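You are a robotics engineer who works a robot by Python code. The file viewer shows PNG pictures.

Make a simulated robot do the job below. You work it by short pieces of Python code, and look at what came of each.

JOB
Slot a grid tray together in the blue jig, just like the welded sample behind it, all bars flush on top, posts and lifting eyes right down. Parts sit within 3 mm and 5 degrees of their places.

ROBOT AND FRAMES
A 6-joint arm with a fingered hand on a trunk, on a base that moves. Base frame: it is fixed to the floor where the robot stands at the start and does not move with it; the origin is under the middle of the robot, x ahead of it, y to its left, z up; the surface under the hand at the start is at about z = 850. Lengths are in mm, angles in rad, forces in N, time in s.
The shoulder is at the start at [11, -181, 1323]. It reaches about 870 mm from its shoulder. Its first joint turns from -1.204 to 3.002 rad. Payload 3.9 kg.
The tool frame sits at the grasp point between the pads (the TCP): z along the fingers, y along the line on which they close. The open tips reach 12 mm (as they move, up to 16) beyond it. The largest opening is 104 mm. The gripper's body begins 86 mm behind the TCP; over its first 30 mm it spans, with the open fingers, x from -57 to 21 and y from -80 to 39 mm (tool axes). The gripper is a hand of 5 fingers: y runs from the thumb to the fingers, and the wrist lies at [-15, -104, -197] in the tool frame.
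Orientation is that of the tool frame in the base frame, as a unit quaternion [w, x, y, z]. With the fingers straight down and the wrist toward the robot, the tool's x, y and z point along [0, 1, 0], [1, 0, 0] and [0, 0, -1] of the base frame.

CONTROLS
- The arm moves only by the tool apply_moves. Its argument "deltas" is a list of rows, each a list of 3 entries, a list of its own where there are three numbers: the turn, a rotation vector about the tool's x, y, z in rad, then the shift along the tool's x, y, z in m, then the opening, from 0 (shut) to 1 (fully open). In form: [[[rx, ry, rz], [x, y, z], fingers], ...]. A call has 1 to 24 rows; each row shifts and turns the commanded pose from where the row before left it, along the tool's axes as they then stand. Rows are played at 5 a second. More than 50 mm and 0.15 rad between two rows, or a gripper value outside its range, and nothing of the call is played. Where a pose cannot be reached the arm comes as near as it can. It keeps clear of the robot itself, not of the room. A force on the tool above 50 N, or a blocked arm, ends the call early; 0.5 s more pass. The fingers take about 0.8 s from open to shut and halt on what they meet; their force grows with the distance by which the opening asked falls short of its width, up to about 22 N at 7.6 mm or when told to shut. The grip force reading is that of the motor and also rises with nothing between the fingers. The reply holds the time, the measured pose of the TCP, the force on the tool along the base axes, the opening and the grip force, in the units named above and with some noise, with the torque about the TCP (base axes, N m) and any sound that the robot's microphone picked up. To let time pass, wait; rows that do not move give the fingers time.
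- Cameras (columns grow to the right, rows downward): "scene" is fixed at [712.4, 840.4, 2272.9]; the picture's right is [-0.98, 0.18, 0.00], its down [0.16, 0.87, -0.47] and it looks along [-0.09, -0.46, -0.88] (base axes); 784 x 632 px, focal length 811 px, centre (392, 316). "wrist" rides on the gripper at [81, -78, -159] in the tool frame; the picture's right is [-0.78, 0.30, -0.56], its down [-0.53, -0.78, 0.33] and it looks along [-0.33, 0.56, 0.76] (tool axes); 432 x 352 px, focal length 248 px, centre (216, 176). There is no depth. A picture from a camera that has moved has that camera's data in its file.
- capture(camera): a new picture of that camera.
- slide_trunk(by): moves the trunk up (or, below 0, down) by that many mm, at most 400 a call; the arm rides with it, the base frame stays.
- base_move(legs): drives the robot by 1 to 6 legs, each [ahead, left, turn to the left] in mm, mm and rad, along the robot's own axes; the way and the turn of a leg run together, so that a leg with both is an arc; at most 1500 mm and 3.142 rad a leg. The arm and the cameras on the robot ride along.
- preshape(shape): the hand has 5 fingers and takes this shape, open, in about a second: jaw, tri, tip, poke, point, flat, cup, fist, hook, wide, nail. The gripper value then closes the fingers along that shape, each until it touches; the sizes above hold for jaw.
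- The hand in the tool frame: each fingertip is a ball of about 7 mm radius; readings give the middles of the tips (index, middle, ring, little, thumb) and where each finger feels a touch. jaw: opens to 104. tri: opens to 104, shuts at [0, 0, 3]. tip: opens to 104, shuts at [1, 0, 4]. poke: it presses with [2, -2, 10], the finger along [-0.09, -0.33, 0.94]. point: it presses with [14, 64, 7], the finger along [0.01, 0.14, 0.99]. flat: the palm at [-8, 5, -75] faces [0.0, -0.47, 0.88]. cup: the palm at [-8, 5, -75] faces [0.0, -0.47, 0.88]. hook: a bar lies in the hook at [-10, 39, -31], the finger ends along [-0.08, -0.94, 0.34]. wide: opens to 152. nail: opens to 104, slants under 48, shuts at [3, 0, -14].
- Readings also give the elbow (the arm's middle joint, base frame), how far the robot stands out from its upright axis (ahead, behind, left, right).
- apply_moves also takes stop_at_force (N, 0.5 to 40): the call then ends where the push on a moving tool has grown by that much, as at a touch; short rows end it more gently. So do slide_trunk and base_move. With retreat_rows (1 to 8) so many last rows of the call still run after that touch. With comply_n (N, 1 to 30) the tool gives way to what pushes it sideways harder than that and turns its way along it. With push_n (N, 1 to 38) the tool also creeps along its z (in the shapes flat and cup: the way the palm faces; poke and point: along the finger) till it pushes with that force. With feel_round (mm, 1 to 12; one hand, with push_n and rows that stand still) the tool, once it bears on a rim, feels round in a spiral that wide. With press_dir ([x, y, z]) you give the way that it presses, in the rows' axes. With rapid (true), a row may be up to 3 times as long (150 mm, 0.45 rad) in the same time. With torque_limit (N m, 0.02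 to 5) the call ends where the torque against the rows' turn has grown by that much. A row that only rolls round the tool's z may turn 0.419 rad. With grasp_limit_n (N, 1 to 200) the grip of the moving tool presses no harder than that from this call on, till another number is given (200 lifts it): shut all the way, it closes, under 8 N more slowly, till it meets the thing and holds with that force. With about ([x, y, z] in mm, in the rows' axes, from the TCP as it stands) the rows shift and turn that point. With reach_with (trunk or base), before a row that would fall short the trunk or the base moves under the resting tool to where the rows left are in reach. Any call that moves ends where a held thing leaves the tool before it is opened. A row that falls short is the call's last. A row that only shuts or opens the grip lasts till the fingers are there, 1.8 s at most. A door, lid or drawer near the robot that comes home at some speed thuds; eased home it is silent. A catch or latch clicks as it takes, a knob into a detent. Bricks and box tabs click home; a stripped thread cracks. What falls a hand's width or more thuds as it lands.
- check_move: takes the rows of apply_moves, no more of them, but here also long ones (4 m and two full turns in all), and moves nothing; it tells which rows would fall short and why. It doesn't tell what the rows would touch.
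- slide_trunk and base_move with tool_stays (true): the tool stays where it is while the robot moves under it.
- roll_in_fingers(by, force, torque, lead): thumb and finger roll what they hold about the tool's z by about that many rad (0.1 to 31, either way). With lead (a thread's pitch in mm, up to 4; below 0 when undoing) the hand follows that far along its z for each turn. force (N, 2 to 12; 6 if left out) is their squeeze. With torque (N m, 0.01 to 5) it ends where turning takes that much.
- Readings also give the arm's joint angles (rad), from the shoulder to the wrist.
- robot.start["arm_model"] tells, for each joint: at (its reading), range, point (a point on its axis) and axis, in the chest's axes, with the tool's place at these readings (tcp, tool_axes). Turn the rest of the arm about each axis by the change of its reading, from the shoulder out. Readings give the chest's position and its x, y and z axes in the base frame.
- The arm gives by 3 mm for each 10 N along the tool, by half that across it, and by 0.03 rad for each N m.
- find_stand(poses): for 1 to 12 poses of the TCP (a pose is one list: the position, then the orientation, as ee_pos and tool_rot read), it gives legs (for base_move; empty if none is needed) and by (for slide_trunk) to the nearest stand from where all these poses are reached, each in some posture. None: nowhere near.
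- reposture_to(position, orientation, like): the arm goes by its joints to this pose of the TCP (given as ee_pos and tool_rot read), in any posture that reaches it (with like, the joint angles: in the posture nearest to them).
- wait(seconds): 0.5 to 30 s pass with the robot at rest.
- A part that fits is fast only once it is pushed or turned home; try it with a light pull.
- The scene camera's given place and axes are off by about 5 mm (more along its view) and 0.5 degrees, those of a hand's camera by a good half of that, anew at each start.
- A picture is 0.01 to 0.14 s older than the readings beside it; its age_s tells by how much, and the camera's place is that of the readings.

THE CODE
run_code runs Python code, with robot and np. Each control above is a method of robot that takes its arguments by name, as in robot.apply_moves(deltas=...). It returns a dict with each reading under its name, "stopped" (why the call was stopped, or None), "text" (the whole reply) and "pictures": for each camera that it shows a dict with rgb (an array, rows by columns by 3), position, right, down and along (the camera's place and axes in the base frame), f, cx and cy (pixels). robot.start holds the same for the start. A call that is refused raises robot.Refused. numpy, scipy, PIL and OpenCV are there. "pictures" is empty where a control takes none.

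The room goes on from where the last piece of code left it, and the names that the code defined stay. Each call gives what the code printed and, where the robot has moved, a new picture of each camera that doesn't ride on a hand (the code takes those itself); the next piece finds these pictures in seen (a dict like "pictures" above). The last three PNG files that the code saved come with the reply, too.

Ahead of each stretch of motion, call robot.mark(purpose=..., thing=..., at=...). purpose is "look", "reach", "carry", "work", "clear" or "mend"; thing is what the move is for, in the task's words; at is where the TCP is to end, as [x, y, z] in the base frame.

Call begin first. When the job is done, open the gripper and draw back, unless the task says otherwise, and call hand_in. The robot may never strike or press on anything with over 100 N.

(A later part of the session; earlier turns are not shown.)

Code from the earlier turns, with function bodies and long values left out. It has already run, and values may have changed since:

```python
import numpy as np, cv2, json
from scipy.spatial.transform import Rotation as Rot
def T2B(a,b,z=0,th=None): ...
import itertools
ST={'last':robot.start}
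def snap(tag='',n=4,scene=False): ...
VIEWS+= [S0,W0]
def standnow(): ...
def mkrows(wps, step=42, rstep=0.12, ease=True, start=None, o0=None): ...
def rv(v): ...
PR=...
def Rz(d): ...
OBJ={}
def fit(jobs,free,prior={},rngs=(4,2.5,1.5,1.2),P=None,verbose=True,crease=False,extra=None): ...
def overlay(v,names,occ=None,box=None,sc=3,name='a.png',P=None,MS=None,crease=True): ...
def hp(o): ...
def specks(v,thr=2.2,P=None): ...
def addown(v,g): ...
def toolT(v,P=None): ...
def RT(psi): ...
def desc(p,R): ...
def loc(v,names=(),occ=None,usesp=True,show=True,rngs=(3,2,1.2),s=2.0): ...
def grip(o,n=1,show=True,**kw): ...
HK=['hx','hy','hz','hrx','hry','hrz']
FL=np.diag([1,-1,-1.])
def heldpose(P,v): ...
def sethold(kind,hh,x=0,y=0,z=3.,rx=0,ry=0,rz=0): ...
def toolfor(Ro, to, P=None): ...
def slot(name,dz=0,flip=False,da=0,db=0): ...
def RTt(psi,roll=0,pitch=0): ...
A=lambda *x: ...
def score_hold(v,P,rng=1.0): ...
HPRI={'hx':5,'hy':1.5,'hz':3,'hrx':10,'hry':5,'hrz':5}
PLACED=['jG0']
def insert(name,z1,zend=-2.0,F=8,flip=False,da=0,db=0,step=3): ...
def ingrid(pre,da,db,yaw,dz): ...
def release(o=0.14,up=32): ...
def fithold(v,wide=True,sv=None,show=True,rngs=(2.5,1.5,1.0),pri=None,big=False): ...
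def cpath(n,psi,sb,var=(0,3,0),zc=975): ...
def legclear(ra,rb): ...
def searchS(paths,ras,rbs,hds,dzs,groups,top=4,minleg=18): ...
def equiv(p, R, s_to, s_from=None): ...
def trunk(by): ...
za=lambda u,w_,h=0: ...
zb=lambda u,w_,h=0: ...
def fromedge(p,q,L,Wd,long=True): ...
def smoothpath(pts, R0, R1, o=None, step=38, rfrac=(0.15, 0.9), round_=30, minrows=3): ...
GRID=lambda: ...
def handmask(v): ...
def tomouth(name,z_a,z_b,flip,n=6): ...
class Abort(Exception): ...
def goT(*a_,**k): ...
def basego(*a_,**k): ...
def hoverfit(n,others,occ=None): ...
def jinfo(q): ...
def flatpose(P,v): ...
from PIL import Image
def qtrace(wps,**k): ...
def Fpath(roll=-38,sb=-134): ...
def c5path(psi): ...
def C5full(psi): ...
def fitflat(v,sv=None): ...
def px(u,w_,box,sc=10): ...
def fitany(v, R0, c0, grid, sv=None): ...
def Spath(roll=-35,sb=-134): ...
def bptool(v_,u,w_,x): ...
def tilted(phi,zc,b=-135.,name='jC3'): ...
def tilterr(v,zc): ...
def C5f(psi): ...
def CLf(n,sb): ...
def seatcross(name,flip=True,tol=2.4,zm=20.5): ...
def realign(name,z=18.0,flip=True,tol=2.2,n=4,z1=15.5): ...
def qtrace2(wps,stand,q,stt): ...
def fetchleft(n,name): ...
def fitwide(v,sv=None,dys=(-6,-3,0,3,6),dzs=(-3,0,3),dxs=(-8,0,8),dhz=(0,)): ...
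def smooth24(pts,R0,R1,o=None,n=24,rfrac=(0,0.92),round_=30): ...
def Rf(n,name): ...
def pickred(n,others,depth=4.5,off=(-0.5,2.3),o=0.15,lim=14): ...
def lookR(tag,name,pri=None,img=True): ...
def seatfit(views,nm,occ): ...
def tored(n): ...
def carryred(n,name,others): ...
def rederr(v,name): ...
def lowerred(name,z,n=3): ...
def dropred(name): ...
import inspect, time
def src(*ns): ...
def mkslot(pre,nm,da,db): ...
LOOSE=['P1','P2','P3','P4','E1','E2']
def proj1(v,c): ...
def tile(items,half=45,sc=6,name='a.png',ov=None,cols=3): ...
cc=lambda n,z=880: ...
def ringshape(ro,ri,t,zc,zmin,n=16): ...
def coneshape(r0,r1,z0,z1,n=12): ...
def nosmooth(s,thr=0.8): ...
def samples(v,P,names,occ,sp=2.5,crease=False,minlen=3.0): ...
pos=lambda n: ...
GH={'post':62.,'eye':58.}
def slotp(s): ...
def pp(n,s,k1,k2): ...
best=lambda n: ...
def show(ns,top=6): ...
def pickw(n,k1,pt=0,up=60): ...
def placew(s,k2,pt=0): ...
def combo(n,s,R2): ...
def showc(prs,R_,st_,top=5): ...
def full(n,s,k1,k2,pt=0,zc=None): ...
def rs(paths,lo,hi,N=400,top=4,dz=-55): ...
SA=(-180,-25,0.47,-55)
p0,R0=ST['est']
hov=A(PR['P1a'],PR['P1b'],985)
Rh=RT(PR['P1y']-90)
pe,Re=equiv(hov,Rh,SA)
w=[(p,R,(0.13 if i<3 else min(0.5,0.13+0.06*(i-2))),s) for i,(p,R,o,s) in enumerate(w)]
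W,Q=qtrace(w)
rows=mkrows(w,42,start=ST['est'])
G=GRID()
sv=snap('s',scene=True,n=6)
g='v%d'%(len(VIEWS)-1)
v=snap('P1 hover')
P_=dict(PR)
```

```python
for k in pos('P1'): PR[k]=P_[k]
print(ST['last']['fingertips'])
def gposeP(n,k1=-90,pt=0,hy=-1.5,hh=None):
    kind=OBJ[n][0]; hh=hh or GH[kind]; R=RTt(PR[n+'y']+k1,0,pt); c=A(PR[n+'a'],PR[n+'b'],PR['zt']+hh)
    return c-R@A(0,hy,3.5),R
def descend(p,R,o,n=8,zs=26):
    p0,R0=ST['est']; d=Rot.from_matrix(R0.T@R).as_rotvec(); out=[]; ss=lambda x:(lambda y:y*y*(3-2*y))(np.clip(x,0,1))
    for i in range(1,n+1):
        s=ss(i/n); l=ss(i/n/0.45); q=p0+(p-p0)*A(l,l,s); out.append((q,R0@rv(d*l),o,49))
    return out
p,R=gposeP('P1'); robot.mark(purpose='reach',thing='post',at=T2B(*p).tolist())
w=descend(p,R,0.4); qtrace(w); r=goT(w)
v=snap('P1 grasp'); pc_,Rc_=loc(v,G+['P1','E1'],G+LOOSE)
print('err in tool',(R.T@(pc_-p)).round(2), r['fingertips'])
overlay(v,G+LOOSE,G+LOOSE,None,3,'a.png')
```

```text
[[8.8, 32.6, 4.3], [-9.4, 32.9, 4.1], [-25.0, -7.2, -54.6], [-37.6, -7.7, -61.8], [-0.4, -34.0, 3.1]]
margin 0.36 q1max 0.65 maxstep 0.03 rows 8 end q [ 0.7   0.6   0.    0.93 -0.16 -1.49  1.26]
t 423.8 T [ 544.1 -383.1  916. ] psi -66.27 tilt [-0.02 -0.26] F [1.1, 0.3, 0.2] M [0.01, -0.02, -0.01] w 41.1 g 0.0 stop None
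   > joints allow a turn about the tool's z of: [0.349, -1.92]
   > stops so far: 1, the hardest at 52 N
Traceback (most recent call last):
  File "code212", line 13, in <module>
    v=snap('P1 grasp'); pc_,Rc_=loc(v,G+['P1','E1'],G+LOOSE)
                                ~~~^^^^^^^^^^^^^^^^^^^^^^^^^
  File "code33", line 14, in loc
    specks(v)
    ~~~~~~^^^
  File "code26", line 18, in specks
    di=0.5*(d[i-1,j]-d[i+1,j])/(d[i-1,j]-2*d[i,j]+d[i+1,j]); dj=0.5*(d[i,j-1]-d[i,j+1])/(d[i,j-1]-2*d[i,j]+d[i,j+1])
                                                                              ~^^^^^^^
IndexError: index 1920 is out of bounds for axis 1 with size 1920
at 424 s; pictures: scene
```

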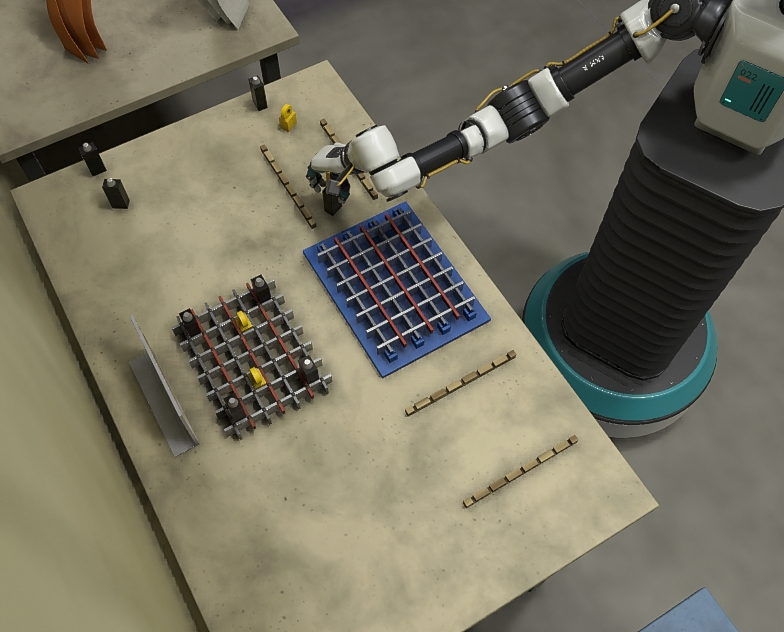

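```python
s_=inspect.getsource(specks)
_specks_src=s_.replace("    for i,j in zip(ii,jj):\n","    for i,j in zip(ii,jj):\n        if min(i,j)<2 or i>d.shape[0]-3 or j>d.shape[1]-3: continue\n")
exec(_specks_src,globals())
cmd=ST['est']
pc_,Rc_=loc(v,G+['P1','E1'],G+LOOSE)
print('err in tool',(R.T@(pc_-p)).round(2), r['fingertips'])
overlay(v,G+LOOSE,G+LOOSE,None,3,'a.png')
```

```text
loc v212 specks 61 own [-2.99 -0.26  0.35  0.01  0.03 -0.15] p=[ 539.18 -384.84  914.87] psi=-66.24 tilt(x,y up)=[-0.04 -0.19]
err in tool [1.1  0.21 1.91] [[9.1, 28.2, 4.2], [-9.7, 27.8, 3.9], [-25.0, -7.2, -54.6], [-37.6, -7.7, -61.8], [-0.1, -28.5, 2.6]]
at 424 s; pictures: a.png
```

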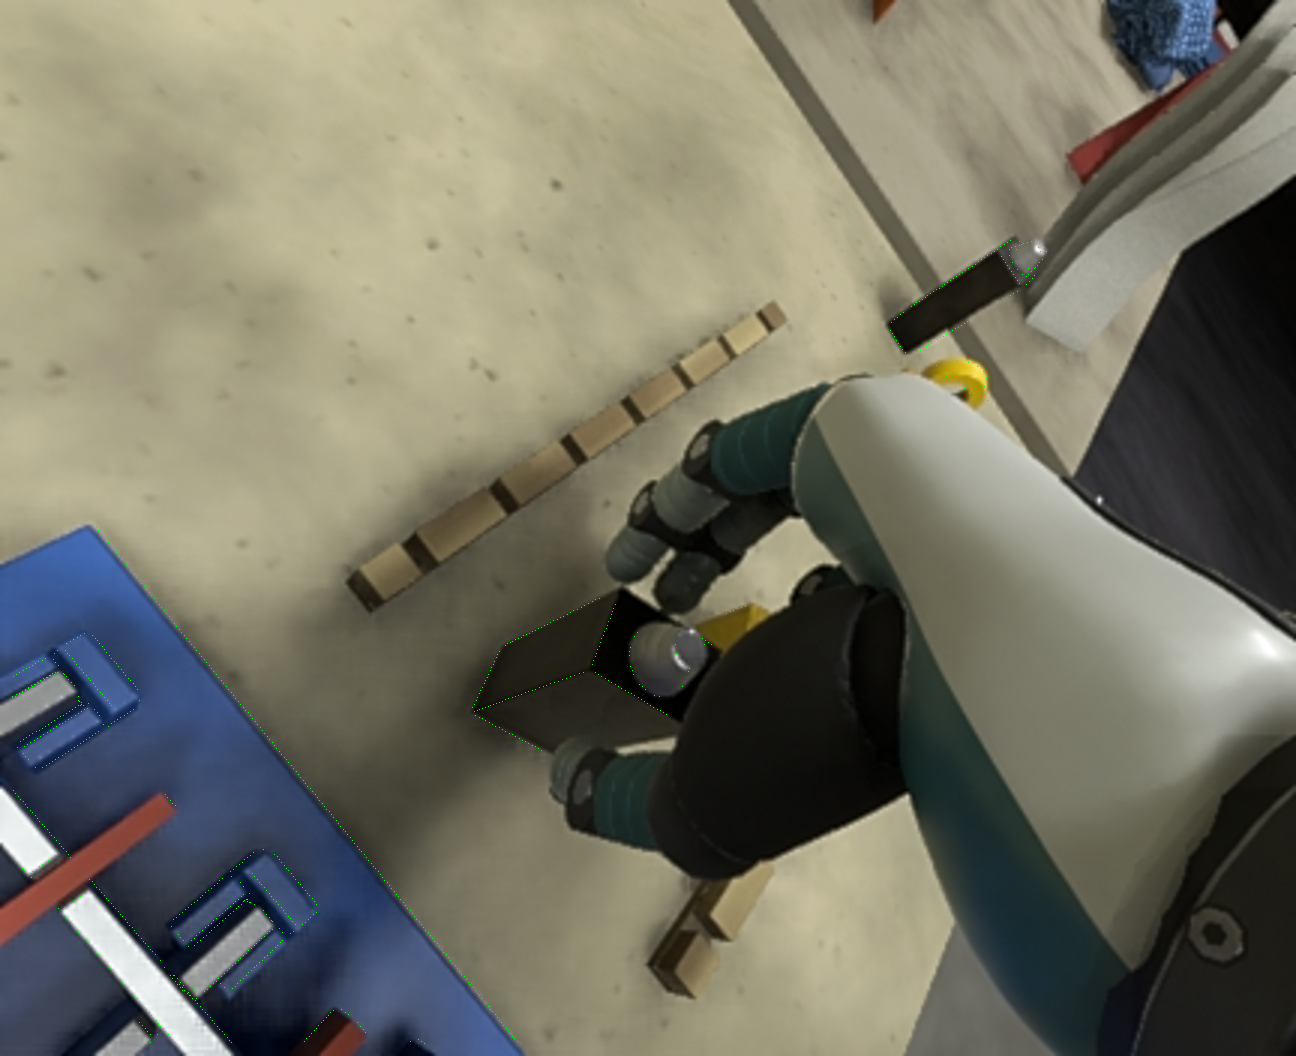

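```python
def holdfrom(n,v):
    # in-hand pose of standing part n as seen from the located view v
    kind=OBJ[n][0]; p,R=toolT(v); Ro,to=OBJ[n][1](PR,None); best=None
    for fl in (0,180):
        Rrel=R.T@Ro@Rz(fl)@FL.T; r_=np.degrees(Rot.from_matrix(Rrel).as_rotvec())
        if best is None or np.linalg.norm(r_)<np.linalg.norm(best): best=r_
    hh=GH[kind]; t=R.T@(to+A(0,0,hh)-p); sethold(kind,hh,*t,*best); print('hold0',t.round(2),best.round(2))
holdfrom('P1',v); print(FL)
r=grip(0.0,grasp_limit_n=16); print(r['fingertips'],r['touch'])
v=snap('P1 closed'); L2=[x for x in LOOSE if x!='P1']; loc(v,G,G+L2+['h'])
fit([(v,['h'])],HK,HPRI,rngs=(3,2,1.2),crease=True)
overlay(v,G+['h'],G+['h'],(100,150,290,290),6,'a.png')
```

```text
hold0 [-1.1  -1.7   1.59] [-0.19  0.04 -0.01]
[[ 1.  0.  0.]
 [ 0. -1.  0.]
 [ 0.  0. -1.]]
t 425.5 T [ 542.4 -383.6  914.7] psi -66.16 tilt [ 0.02 -0.36] F [0.3, -0.1, 0.8] M [-0.01, -0.05, 0.0] w 18.2 g 15.8 stop None
   > mean force: [0.24, -0.18, 0.16]
   > touch: [[8.4, 11.5, 4.1], [-8.8, 10.5, 4.1], -, -, [-0.1, -12.0, 2.9]]
   > joints allow a turn about the tool's z of: [0.349, -1.92]
   > stops so far: 1, the hardest at 52 N
[[7.9, 15.8, 3.6], [-9.1, 15.0, 3.7], [-25.2, -7.2, -60.0], [-36.1, -8.3, -66.4], [0.9, -16.8, 3.3]] [[8.4, 11.5, 4.1], [-8.8, 10.5, 4.1], None, None, [-0.1, -12.0, 2.9]]
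loc v213 specks 59 own [-3.51  0.65  0.58 -0.    0.05  0.02] p=[ 539.18 -384.35  914.34] psi=-66.21 tilt(x,y up)=[ 0.  -0.2]
n 51 mad 0.095 hx=-1.73±0.84 hy=-2.17±1.06 hz=2.01±2.04 hrx=-0.85±0.76 hry=-0.24±0.48 hrz=1.16±1.17
at 426 s; pictures: scene, a.png
```

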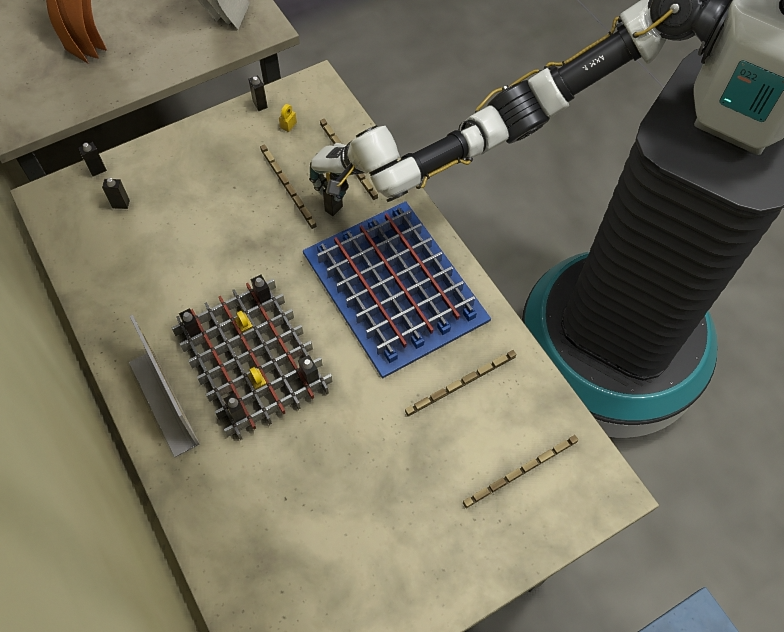

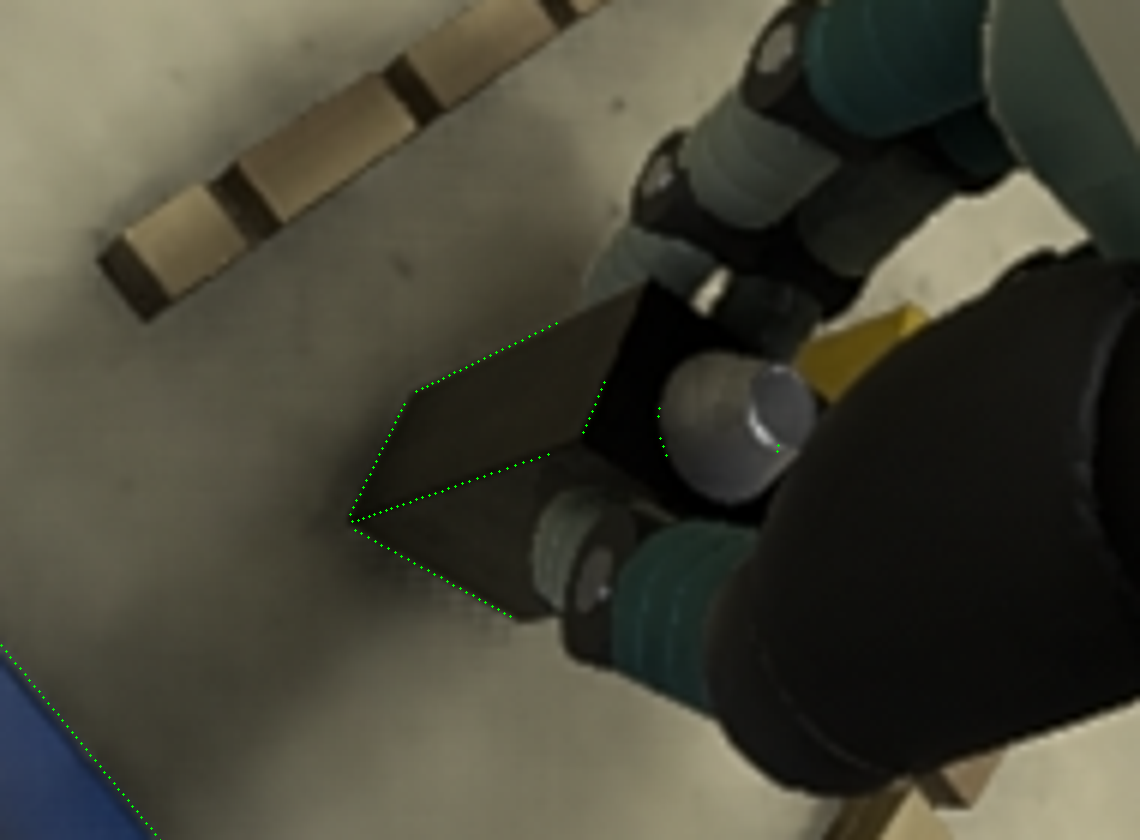

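```python
HM=np.zeros((352,432),np.uint8)
cv2.fillPoly(HM,[np.array([(185,229),(200,227),(213,233),(224,234),(230,223),(237,214),(249,203),(262,194),(262,130),(300,118),(432,118),(432,352),(225,352),(205,275),(186,262),(183,245)],np.int32)],1)
_s2=samples
def samples(v,P,names,occ,sp=2.5,crease=False,minlen=3.0):
    if 'h' in names and v['cam']=='wrist' and OBJ['h'][0] in('post','eye'):
        v2=dict(v); v2['mask']=ST.get('HM',HM); rest=[n for n in names if n!='h']
        return _s2(v2,P,['h'],occ,sp,crease,1.5)+(_s2(v,P,rest,occ,sp,crease,minlen) if rest else [])
    return _s2(v,P,names,occ,sp,crease,minlen)
fit([(v,['h'])],HK,dict(HPRI,hz=(1.3,0.5)),rngs=(2,1.2),crease=True)
def carry(slotname,zc=985,gap=9,n=22,via=None,rfrac=(0.15,0.92)):
    p0,R0=ST['est']; p1,R1=toolfor(*slot(slotname,PR['H']+gap))
    u=p1-p0; u[2]=0; u/=np.linalg.norm(u)
    pts=[p0,A(p0[0],p0[1],zc)]+(via or [])+[A(p1[0],p1[1],zc)-u*12,p1]
    return smooth24(pts,R0,R1,None,n=n,rfrac=rfrac,round_=40)
w=carry('jPd',zc=990); W,Q=qtrace(w); rows=mkrows(w,42,start=ST['est']); print(len(rows)); print(np.array([x[0] for x in w]).round().T)
if W>0.1 and len(rows)<=24:
    robot.mark(purpose='carry',thing='post',at=T2B(*toolfor(*slot('jPd'))[0]).tolist())
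    r=goT(w); print(r['fingertips'],r['touch'])
    v=snap('P1 over'); Image.fromarray(v['rgb']).resize((1296,1056),Image.BICUBIC).save('a.png')
```

```text
n 92 mad 0.142 hx=-1.49±0.25 hy=-2.21±0.30 hz=1.28±0.48 hrx=-0.66±0.29 hry=-0.36±0.30 hrz=1.23±0.92
margin 0.37 q1max 0.63 maxstep 0.08 rows 22 end q [ 0.96  0.17  0.    0.91 -0.09 -1.25  0.33]
22
[[ 539.  539.  539.  539.  540.  543.  547.  551.  555.  559.  564.  568.
   572.  576.  580.  585.  589.  592.  595.  596.  596.  597.]
 [-384. -384. -384. -384. -381. -364. -340. -316. -291. -267. -243. -218.
  -194. -170. -146. -121.  -98.  -78.  -63.  -56.  -53.  -52.]
 [ 917.  924.  936.  951.  971.  987.  990.  990.  990.  990.  990.  990.
   990.  990.  990.  990.  990.  988.  983.  974.  968.  965.]]
t 430.3 T [598.2 -51.  966.5] psi 1.49 tilt [ 0.12 -0.64] F [0.2, 0.6, -3.1] M [0.02, 0.02, 0.02] w 18.4 g 15.8 stop None
   > touch: [[8.8, 11.0, 3.2], [-8.9, 11.0, 3.6], -, -, [-1.4, -13.3, 2.0]]
   > joints allow a turn about the tool's z of: [0.698, -0.873]
   > stops so far: 1, the hardest at 52 N
[[7.9, 14.8, 3.9], [-9.1, 15.0, 3.7], [-25.1, -4.3, -66.8], [-37.1, -4.6, -71.1], [-0.2, -17.5, 1.7]] [[8.8, 11.0, 3.2], [-8.9, 11.0, 3.6], None, None, [-1.4, -13.3, 2.0]]
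at 430 s; pictures: scene, a.png
```

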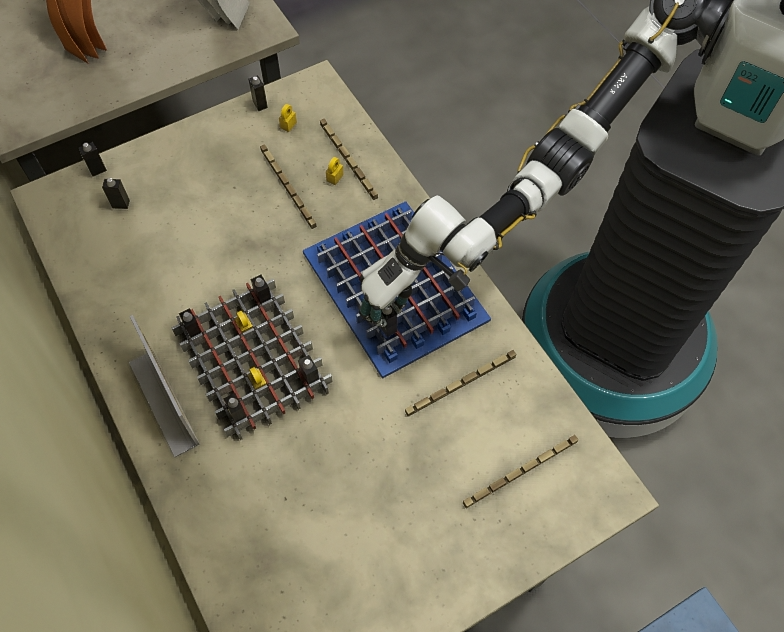

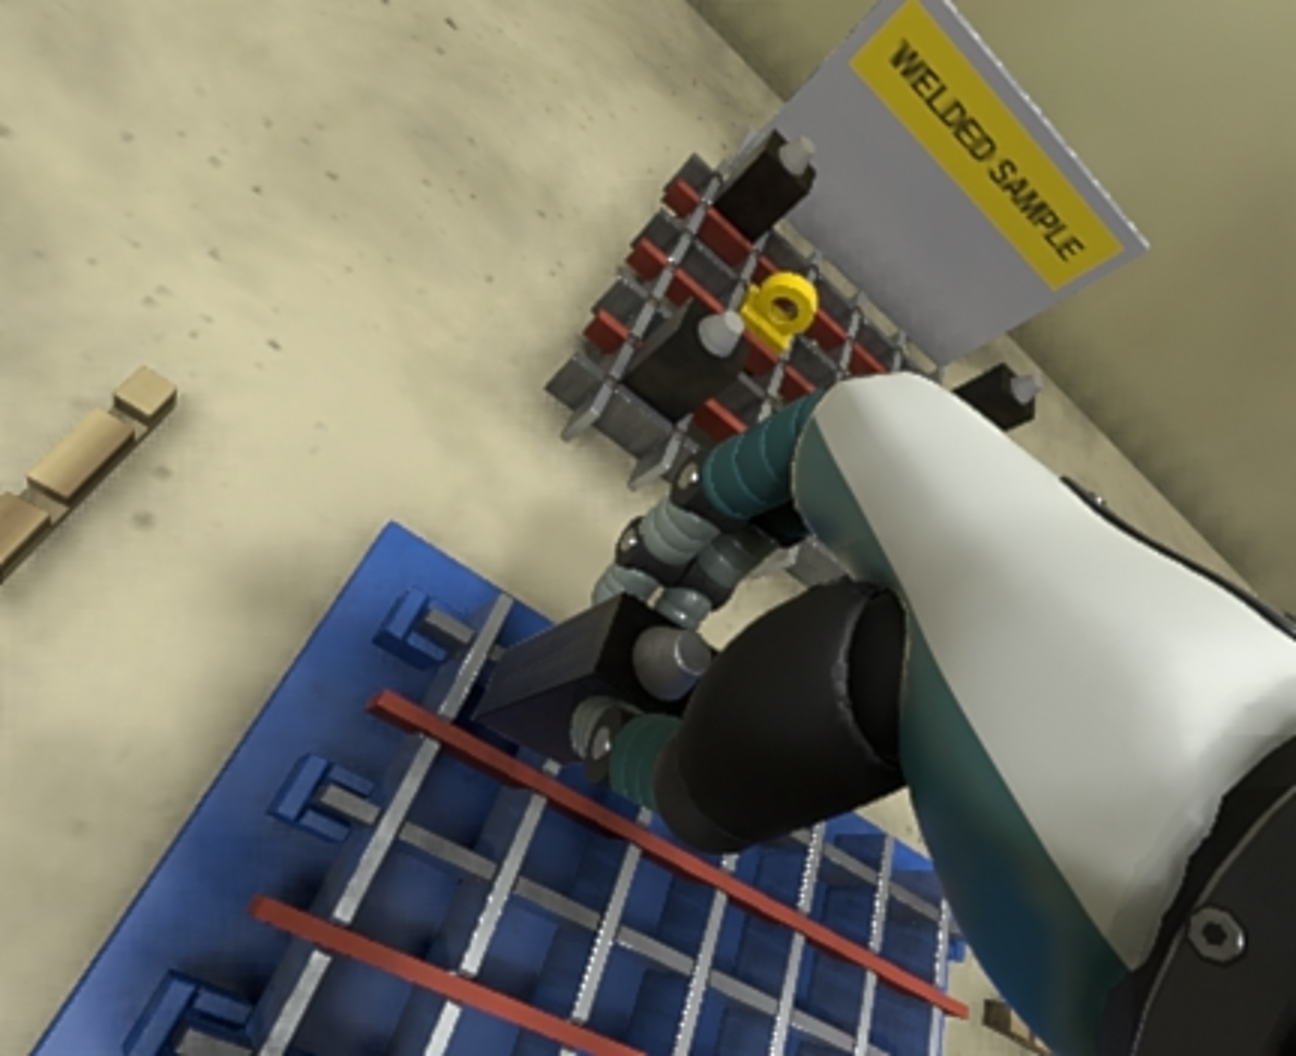

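```python
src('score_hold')
def perr(v,name,P=None):
    P=PR if P is None else P; R,t=heldpose(P,v); Rs,ts=OBJ[name][1](P,None)
    if R[:,0]@Rs[:,0]<0: Rs=Rs@Rz(180)
    e=np.degrees(Rot.from_matrix(R@Rs.T).as_rotvec()); d=t-ts
    print(' foot err a,b',d[:2].round(2),'foot above grid top',round(d[2]-P['H'],2),'rot about a,b,z',e.round(2)); return d,e
def lookP(tag,name,v=None,occ=(),hzs=0.8,img=True,multi=True):
    G=GRID(); v=v or snap(tag); loc(v,G,G+['h']); sv=snap('s',scene=True,n=6); g='v%d'%(len(VIEWS)-1); addown(sv,g); sv['piv_'+g]=A(520,-154,885); sv['twin']=v
    fit([(sv,G,G+['h'])],[g+'a',g+'b',g+'y'],{g+'a':1,g+'b':1,g+'y':0.1},rngs=(1.5,1.0),crease=True,verbose=False)
    base=dict(PR); pr=dict(hx=(base['hx'],1.5),hy=(base['hy'],1.5),hz=(base['hz'],hzs),hrx=6,hry=6,hrz=4); best=None
    for dx,dy in (itertools.product((-6,-3,0,3,6),(-4,0,4)) if multi else [(0,0)]):
        P=dict(base); P['hrx']+=dx; P['hry']+=dy
        try: fit([(v,['h'])],HK,pr,rngs=(3,2,1.2),P=P,crease=True,verbose=False)
        except Exception as e: continue
        sc=score_hold(v,P)
        if best is None or sc>best[0]: best=(sc,P)
    for k in HK: PR[k]=float(best[1][k])
    print('score',round(best[0],1)); fit([(v,['h'])],HK,pr,rngs=(1.5,1.0),crease=True); perr(v,name)
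    P=dict(PR); fit([(v,['h']),(sv,['h'],G+['h'])],HK,pr,rngs=(1.5,1.0),crease=True,P=P); perr(v,name,P)
    if img:
        overlay(v,G+['h'],G+['h'],(110,160,270,300),7,'w.png'); u=proj1(sv,heldpose(PR,v)[1]+A(0,0,30)).astype(int); overlay(sv,G+['h'],G+['h'],(u[0]-40,u[1]-40,u[0]+40,u[1]+40),10,'s.png')
    return v,sv
ST['cmd']=ST['est']
v,sv=lookP('P1 over','jPd',v=v)
```

```text
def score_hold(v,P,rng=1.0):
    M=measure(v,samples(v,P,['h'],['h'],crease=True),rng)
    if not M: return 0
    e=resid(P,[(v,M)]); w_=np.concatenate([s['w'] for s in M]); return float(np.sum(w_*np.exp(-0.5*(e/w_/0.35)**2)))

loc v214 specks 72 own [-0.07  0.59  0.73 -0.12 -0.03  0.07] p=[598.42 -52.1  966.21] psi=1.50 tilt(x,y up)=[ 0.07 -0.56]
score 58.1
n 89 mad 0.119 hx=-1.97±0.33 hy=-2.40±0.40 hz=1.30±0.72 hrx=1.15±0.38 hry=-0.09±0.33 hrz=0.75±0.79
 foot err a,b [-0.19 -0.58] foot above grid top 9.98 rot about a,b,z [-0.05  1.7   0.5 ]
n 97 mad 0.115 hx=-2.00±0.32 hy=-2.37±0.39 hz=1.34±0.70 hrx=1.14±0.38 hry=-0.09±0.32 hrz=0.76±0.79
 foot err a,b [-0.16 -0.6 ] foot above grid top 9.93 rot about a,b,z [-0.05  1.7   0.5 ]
at 430 s; pictures: w.png, s.png
```

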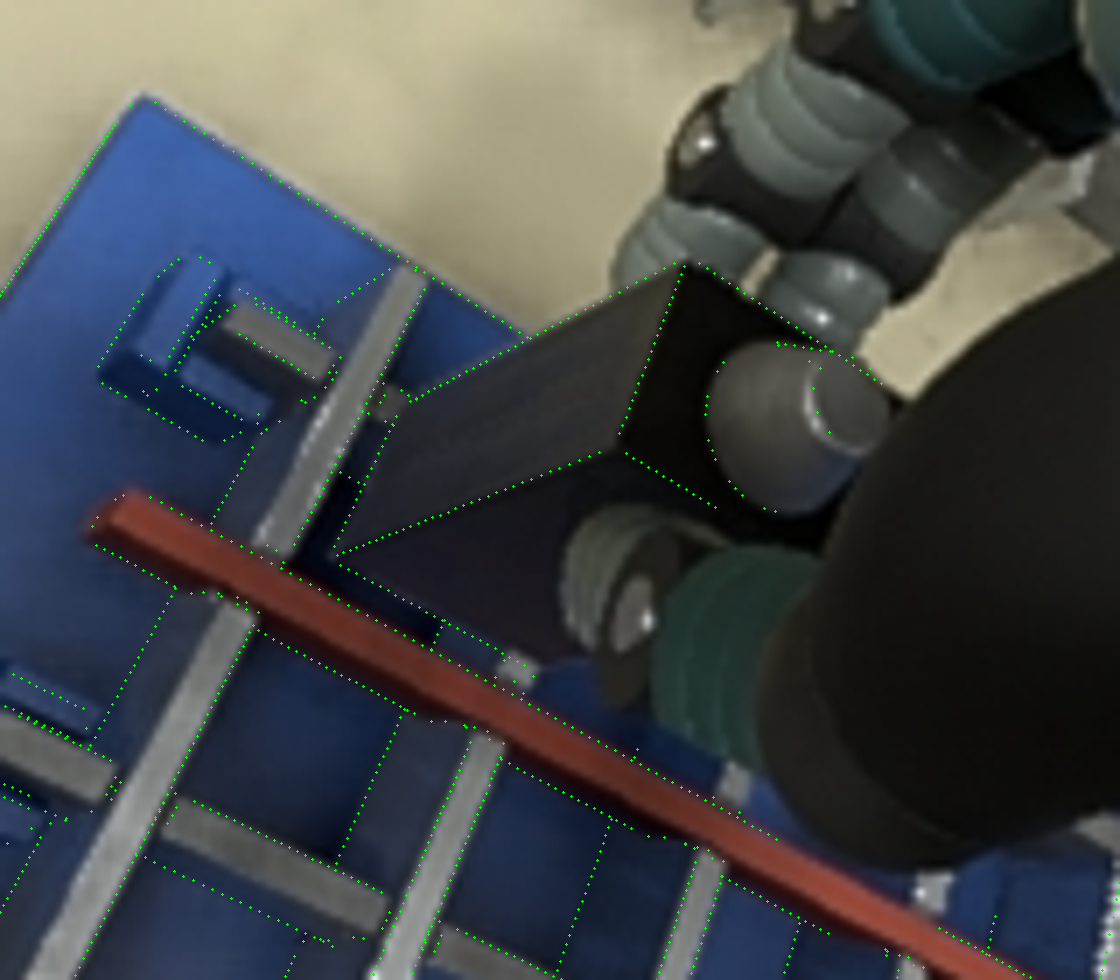

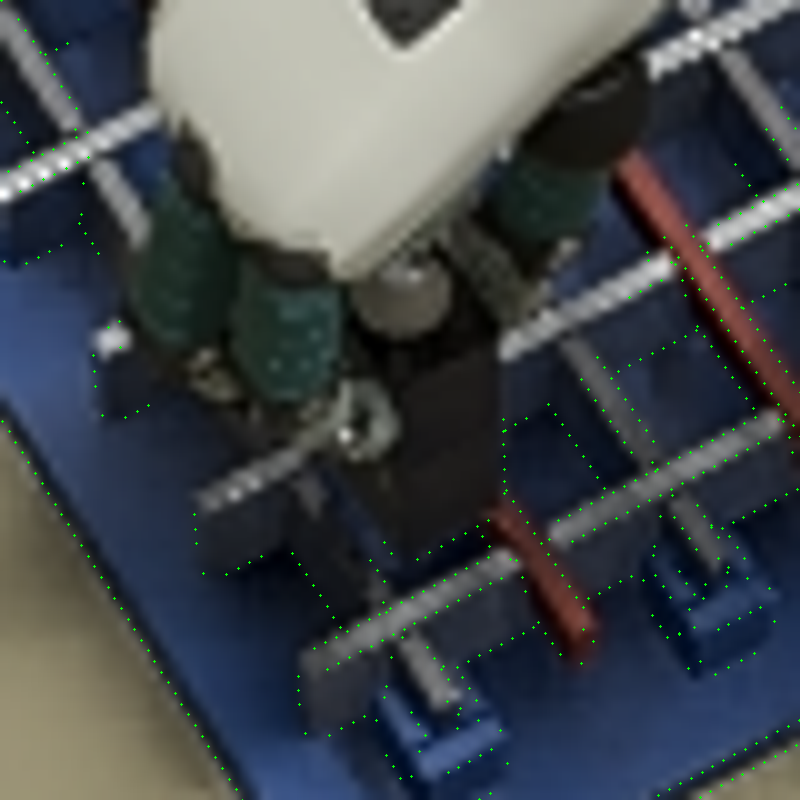

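```python
robot.mark(purpose='carry',thing='post',at=T2B(*toolfor(*slot('jPd'))[0]).tolist())
r=insert('jPd',PR['H']+3,zend=-3.0,F=7,step=4); print(r['fingertips'],r['touch'])
v,sv=lookP('P1 in','jPd',multi=False,hzs=1.5)
```

```text
t 433.0 T [596.8 -50.2 927.2] psi 1.08 tilt [0.08 0.92] F [1.0, -0.7, 1.8] M [0.0, -0.02, 0.01] w 18.6 g 15.9 stop None
   > touch: [[8.0, 11.0, 4.4], [-9.7, 11.1, 4.2], -, -, [0.0, -13.5, 2.0]]
   > joints allow a turn about the tool's z of: [0.698, -0.873]
   > stops so far: 1, the hardest at 52 N
[[7.9, 14.8, 3.9], [-9.1, 15.0, 3.7], [-25.1, -4.3, -66.8], [-37.1, -4.6, -71.1], [0.1, -17.7, 2.5]] [[8.0, 11.0, 4.4], [-9.7, 11.1, 4.2], None, None, [0.0, -13.5, 2.0]]
loc v216 specks 60 own [-0.02  0.13  0.62 -0.11 -0.05 -0.01] p=[596.3  -50.79 926.53] psi=0.98 tilt(x,y up)=[0.18 1.01]
score 45.4
n 72 mad 0.173 hx=-2.45±0.50 hy=-1.97±0.61 hz=0.92±1.12 hrx=-0.25±0.52 hry=-1.94±0.52 hrz=0.59±0.99
 foot err a,b [ 1.37 -1.53] foot above grid top -29.37 rot about a,b,z [-1.74 -1.28  0.13]
n 77 mad 0.181 hx=-2.52±0.48 hy=-1.96±0.60 hz=0.89±1.10 hrx=-0.20±0.50 hry=-2.34±0.35 hrz=0.63±1.01
 foot err a,b [ 1.32 -2.05] foot above grid top -29.33 rot about a,b,z [-2.14 -1.23  0.09]
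at 433 s; pictures: scene, w.png, s.png
```

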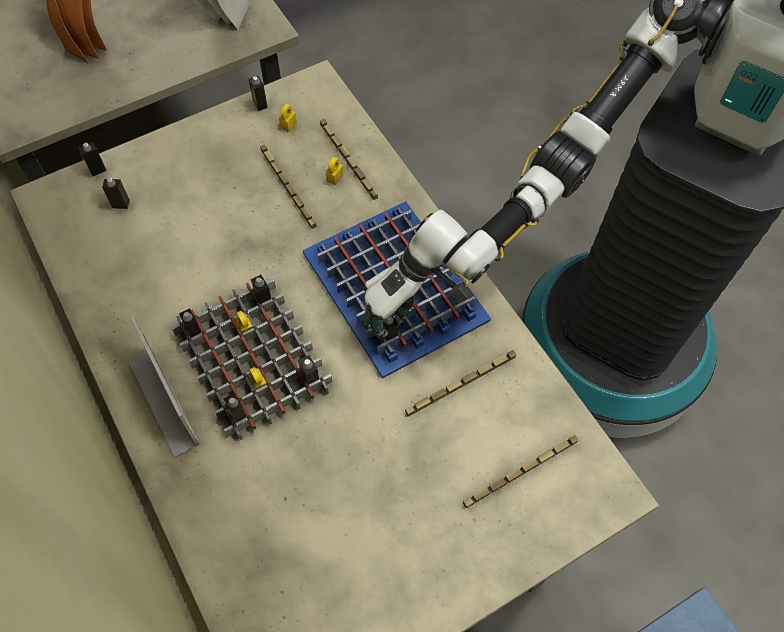

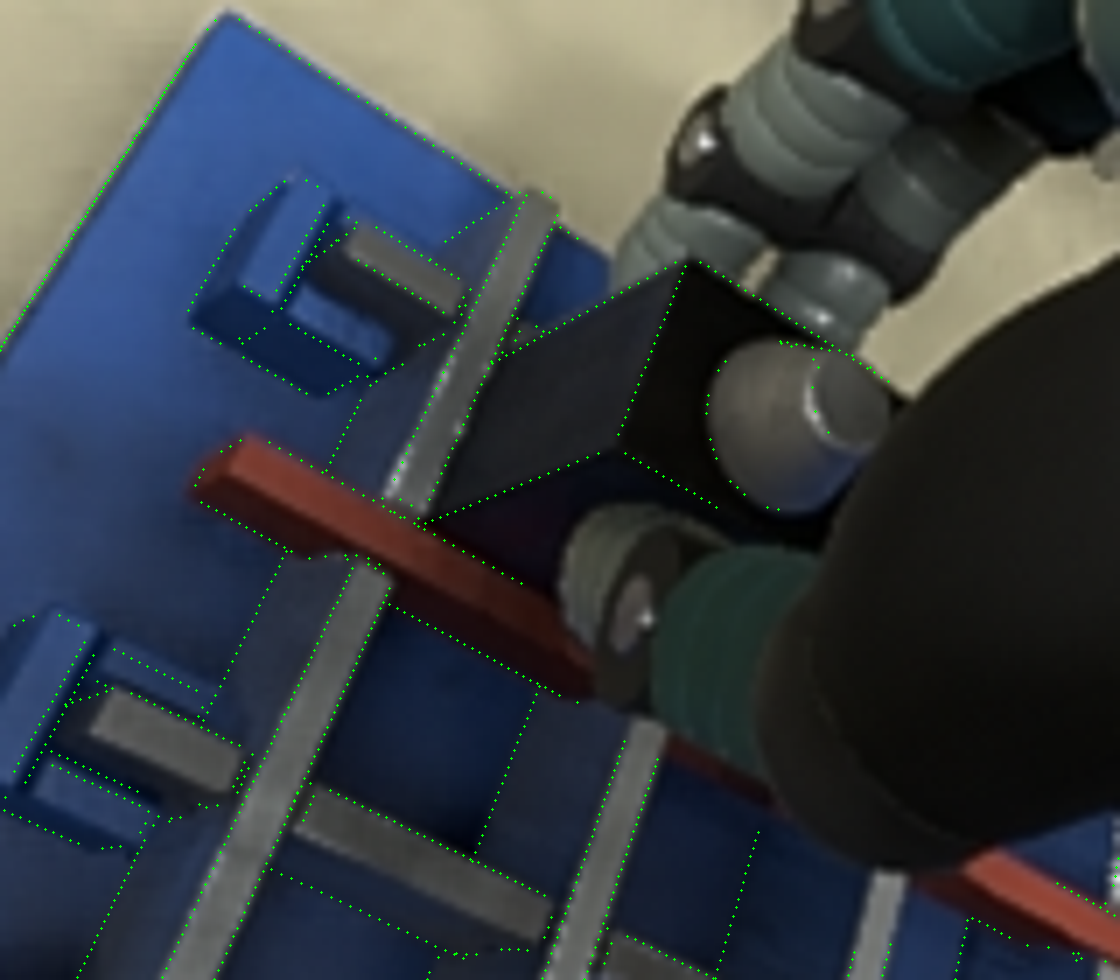

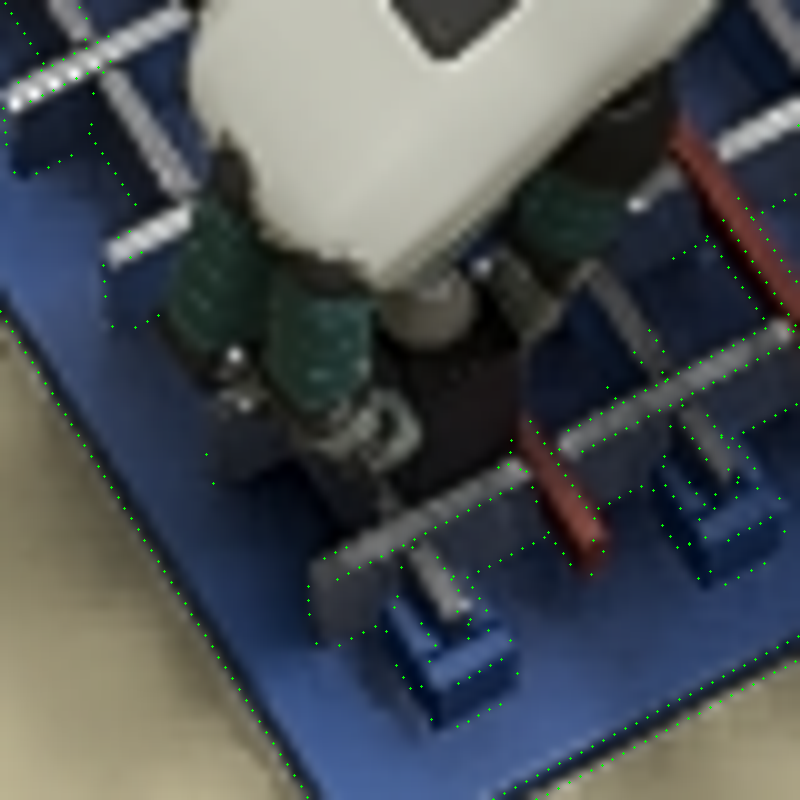

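```python
def leave(pn,Rn,o1,o2,zc=990,n=22,rfrac=(0.25,0.95),thing=None,go=True,via=None):
    # let go, rise straight, go on to the hover pose pn
    ST['est']=ST['cmd']; p0,R0=ST['est']; u=pn-p0; u[2]=0; u/=np.linalg.norm(u)
    pts=[p0,A(p0[0],p0[1],zc+8)]+(via or [])+([A(pn[0],pn[1],zc)-u*25] if pn[2]<zc-10 else [])+[pn]
    w=smooth24(pts,R0,Rn,None,n=n,rfrac=rfrac,round_=30)
    w=[(p,R,o1 if i<n//3 else o2,s) for i,(p,R,o,s) in enumerate(w)]
    W,Q=qtrace(w); rows=mkrows(w,42,start=ST['est']); print(len(rows)); print(np.array([x[0] for x in w]).round().T[:,:9])
    if not go or W<0.08 or len(rows)>24: return None
    robot.mark(purpose='clear',thing=ST['thing'],at=T2B(p0[0],p0[1],zc).tolist()); grip(o1,show=False)
    ST['thing']=thing or ST['thing']; robot.mark(purpose='reach',thing=ST['thing'],at=T2B(*pn).tolist())
    return goT(w)
LOOSE.remove('P1'); PLACED.append('jPd')
p,R=gposeP('E1'); r=leave(p+A(0,0,48),R,0.38,0.32,thing='lifting eye')
G=GRID(); v=snap('E1 hover'); loc(v,G,G+LOOSE,s=3,rngs=(4,2,1.2))
P_=dict(PR); fit([(v,['E1'],LOOSE)],pos('E1'),{k:2 for k in pos('E1')},rngs=(2.5,1.5,1),crease=True,P=P_)
overlay(v,G+LOOSE,G+LOOSE,None,3,'a.png')
```

```text
margin 0.38 q1max 0.89 maxstep 0.1 rows 22 end q [ 0.41  0.89  0.    1.28  0.21 -1.57  1.24]
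22
[[ 597.  597.  597.  597.  595.  588.  581.  574.  567.]
 [ -52.  -52.  -52.  -52.  -59.  -86. -114. -143. -171.]
 [ 928.  936.  950.  969.  991.  997.  997.  996.  995.]]
t 439.2 T [ 497.  -454.2  958.9] psi -60.93 tilt [-0.02 -0.51] F [-0.8, 0.3, 0.7] M [0.0, -0.03, -0.03] w 32.2 g 0.0 stop None
   > joints allow a turn about the tool's z of: [0.873, -0.698]
   > stops so far: 1, the hardest at 52 N
loc v218 specks 70 own [-1.88  0.6   0.81 -0.    0.04 -0.07] p=[ 493.57 -455.65  959.29] psi=-60.90 tilt(x,y up)=[ 0.02 -0.31]
n 69 mad 0.073 E1a=495.55±0.31 E1b=-454.28±0.28 E1y=29.25±1.00
at 439 s; pictures: scene, a.png
```

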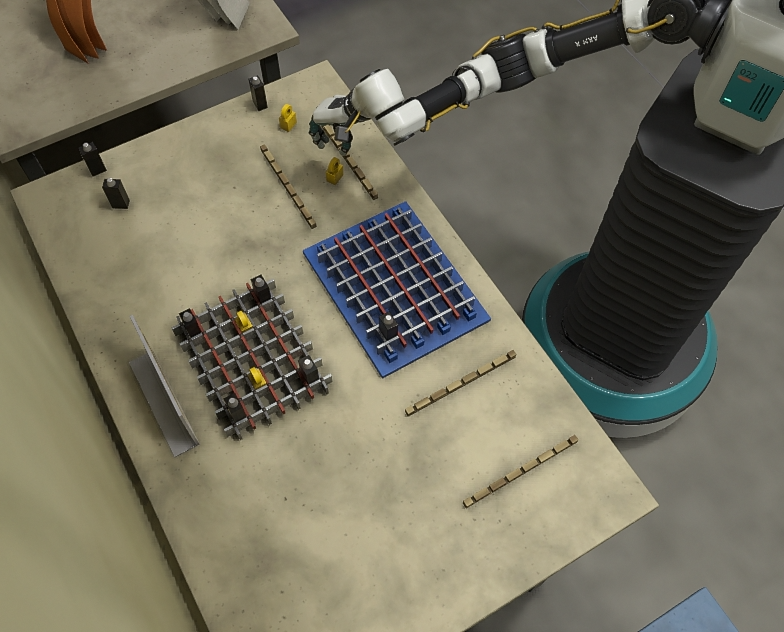

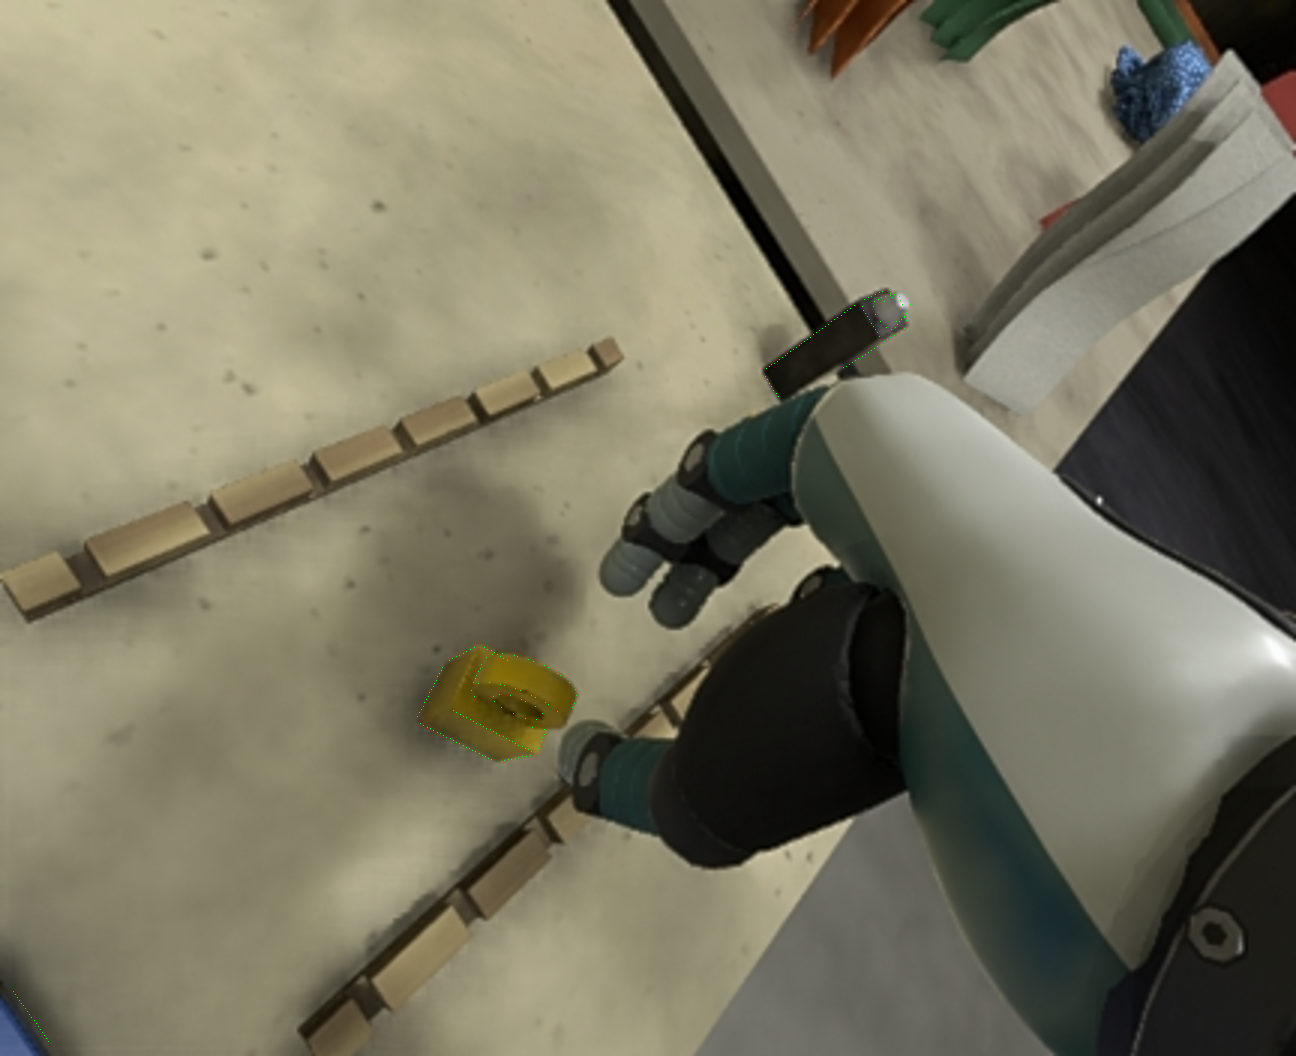

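```python
for k in pos('E1'): PR[k]=P_[k]
GH['eye']=58.4
p,R=gposeP('E1',hy=-1.8); robot.mark(purpose='reach',thing='lifting eye',at=T2B(*p).tolist())
w=descend(p+A(0,0,1.0),R,0.24,n=7); qtrace(w); r=goT(w); ST['cmd']=ST['est']
v=snap('E1 grasp'); pc_,Rc_=loc(v,G+['E1'],G+LOOSE)
print('err in tool',(R.T@(pc_-p)).round(2), r['fingertips']); holdfrom('E1',v)
overlay(v,G+LOOSE,G+LOOSE,(110,160,270,300),7,'a.png')
```

```text
margin 0.44 q1max 0.89 maxstep 0.02 rows 7 end q [ 0.38  0.83  0.    1.2   0.15 -1.47  1.25]
t 440.8 T [ 499.8 -453.5  913.4] psi -60.93 tilt [-0.02 -0.51] F [0.1, 0.1, -0.6] M [-0.02, 0.01, -0.02] w 23.5 g 0.0 stop None
   > joints allow a turn about the tool's z of: [0.698, -1.745]
   > stops so far: 1, the hardest at 52 N
loc v219 specks 61 own [-2.36  0.72  0.62 -0.09 -0.02 -0.18] p=[ 496.49 -454.66  913.79] psi=-60.89 tilt(x,y up)=[-0.04 -0.31]
err in tool [ 0.63 -1.01 -0.61] [[9.4, 18.6, 3.8], [-8.7, 20.6, 3.9], [-25.1, -7.1, -54.9], [-36.1, -8.0, -62.3], [-0.1, -20.2, 3.4]]
hold0 [-0.63 -0.76  4.11] [-0.31  0.04 -0.15]
at 441 s; pictures: scene, a.png
```

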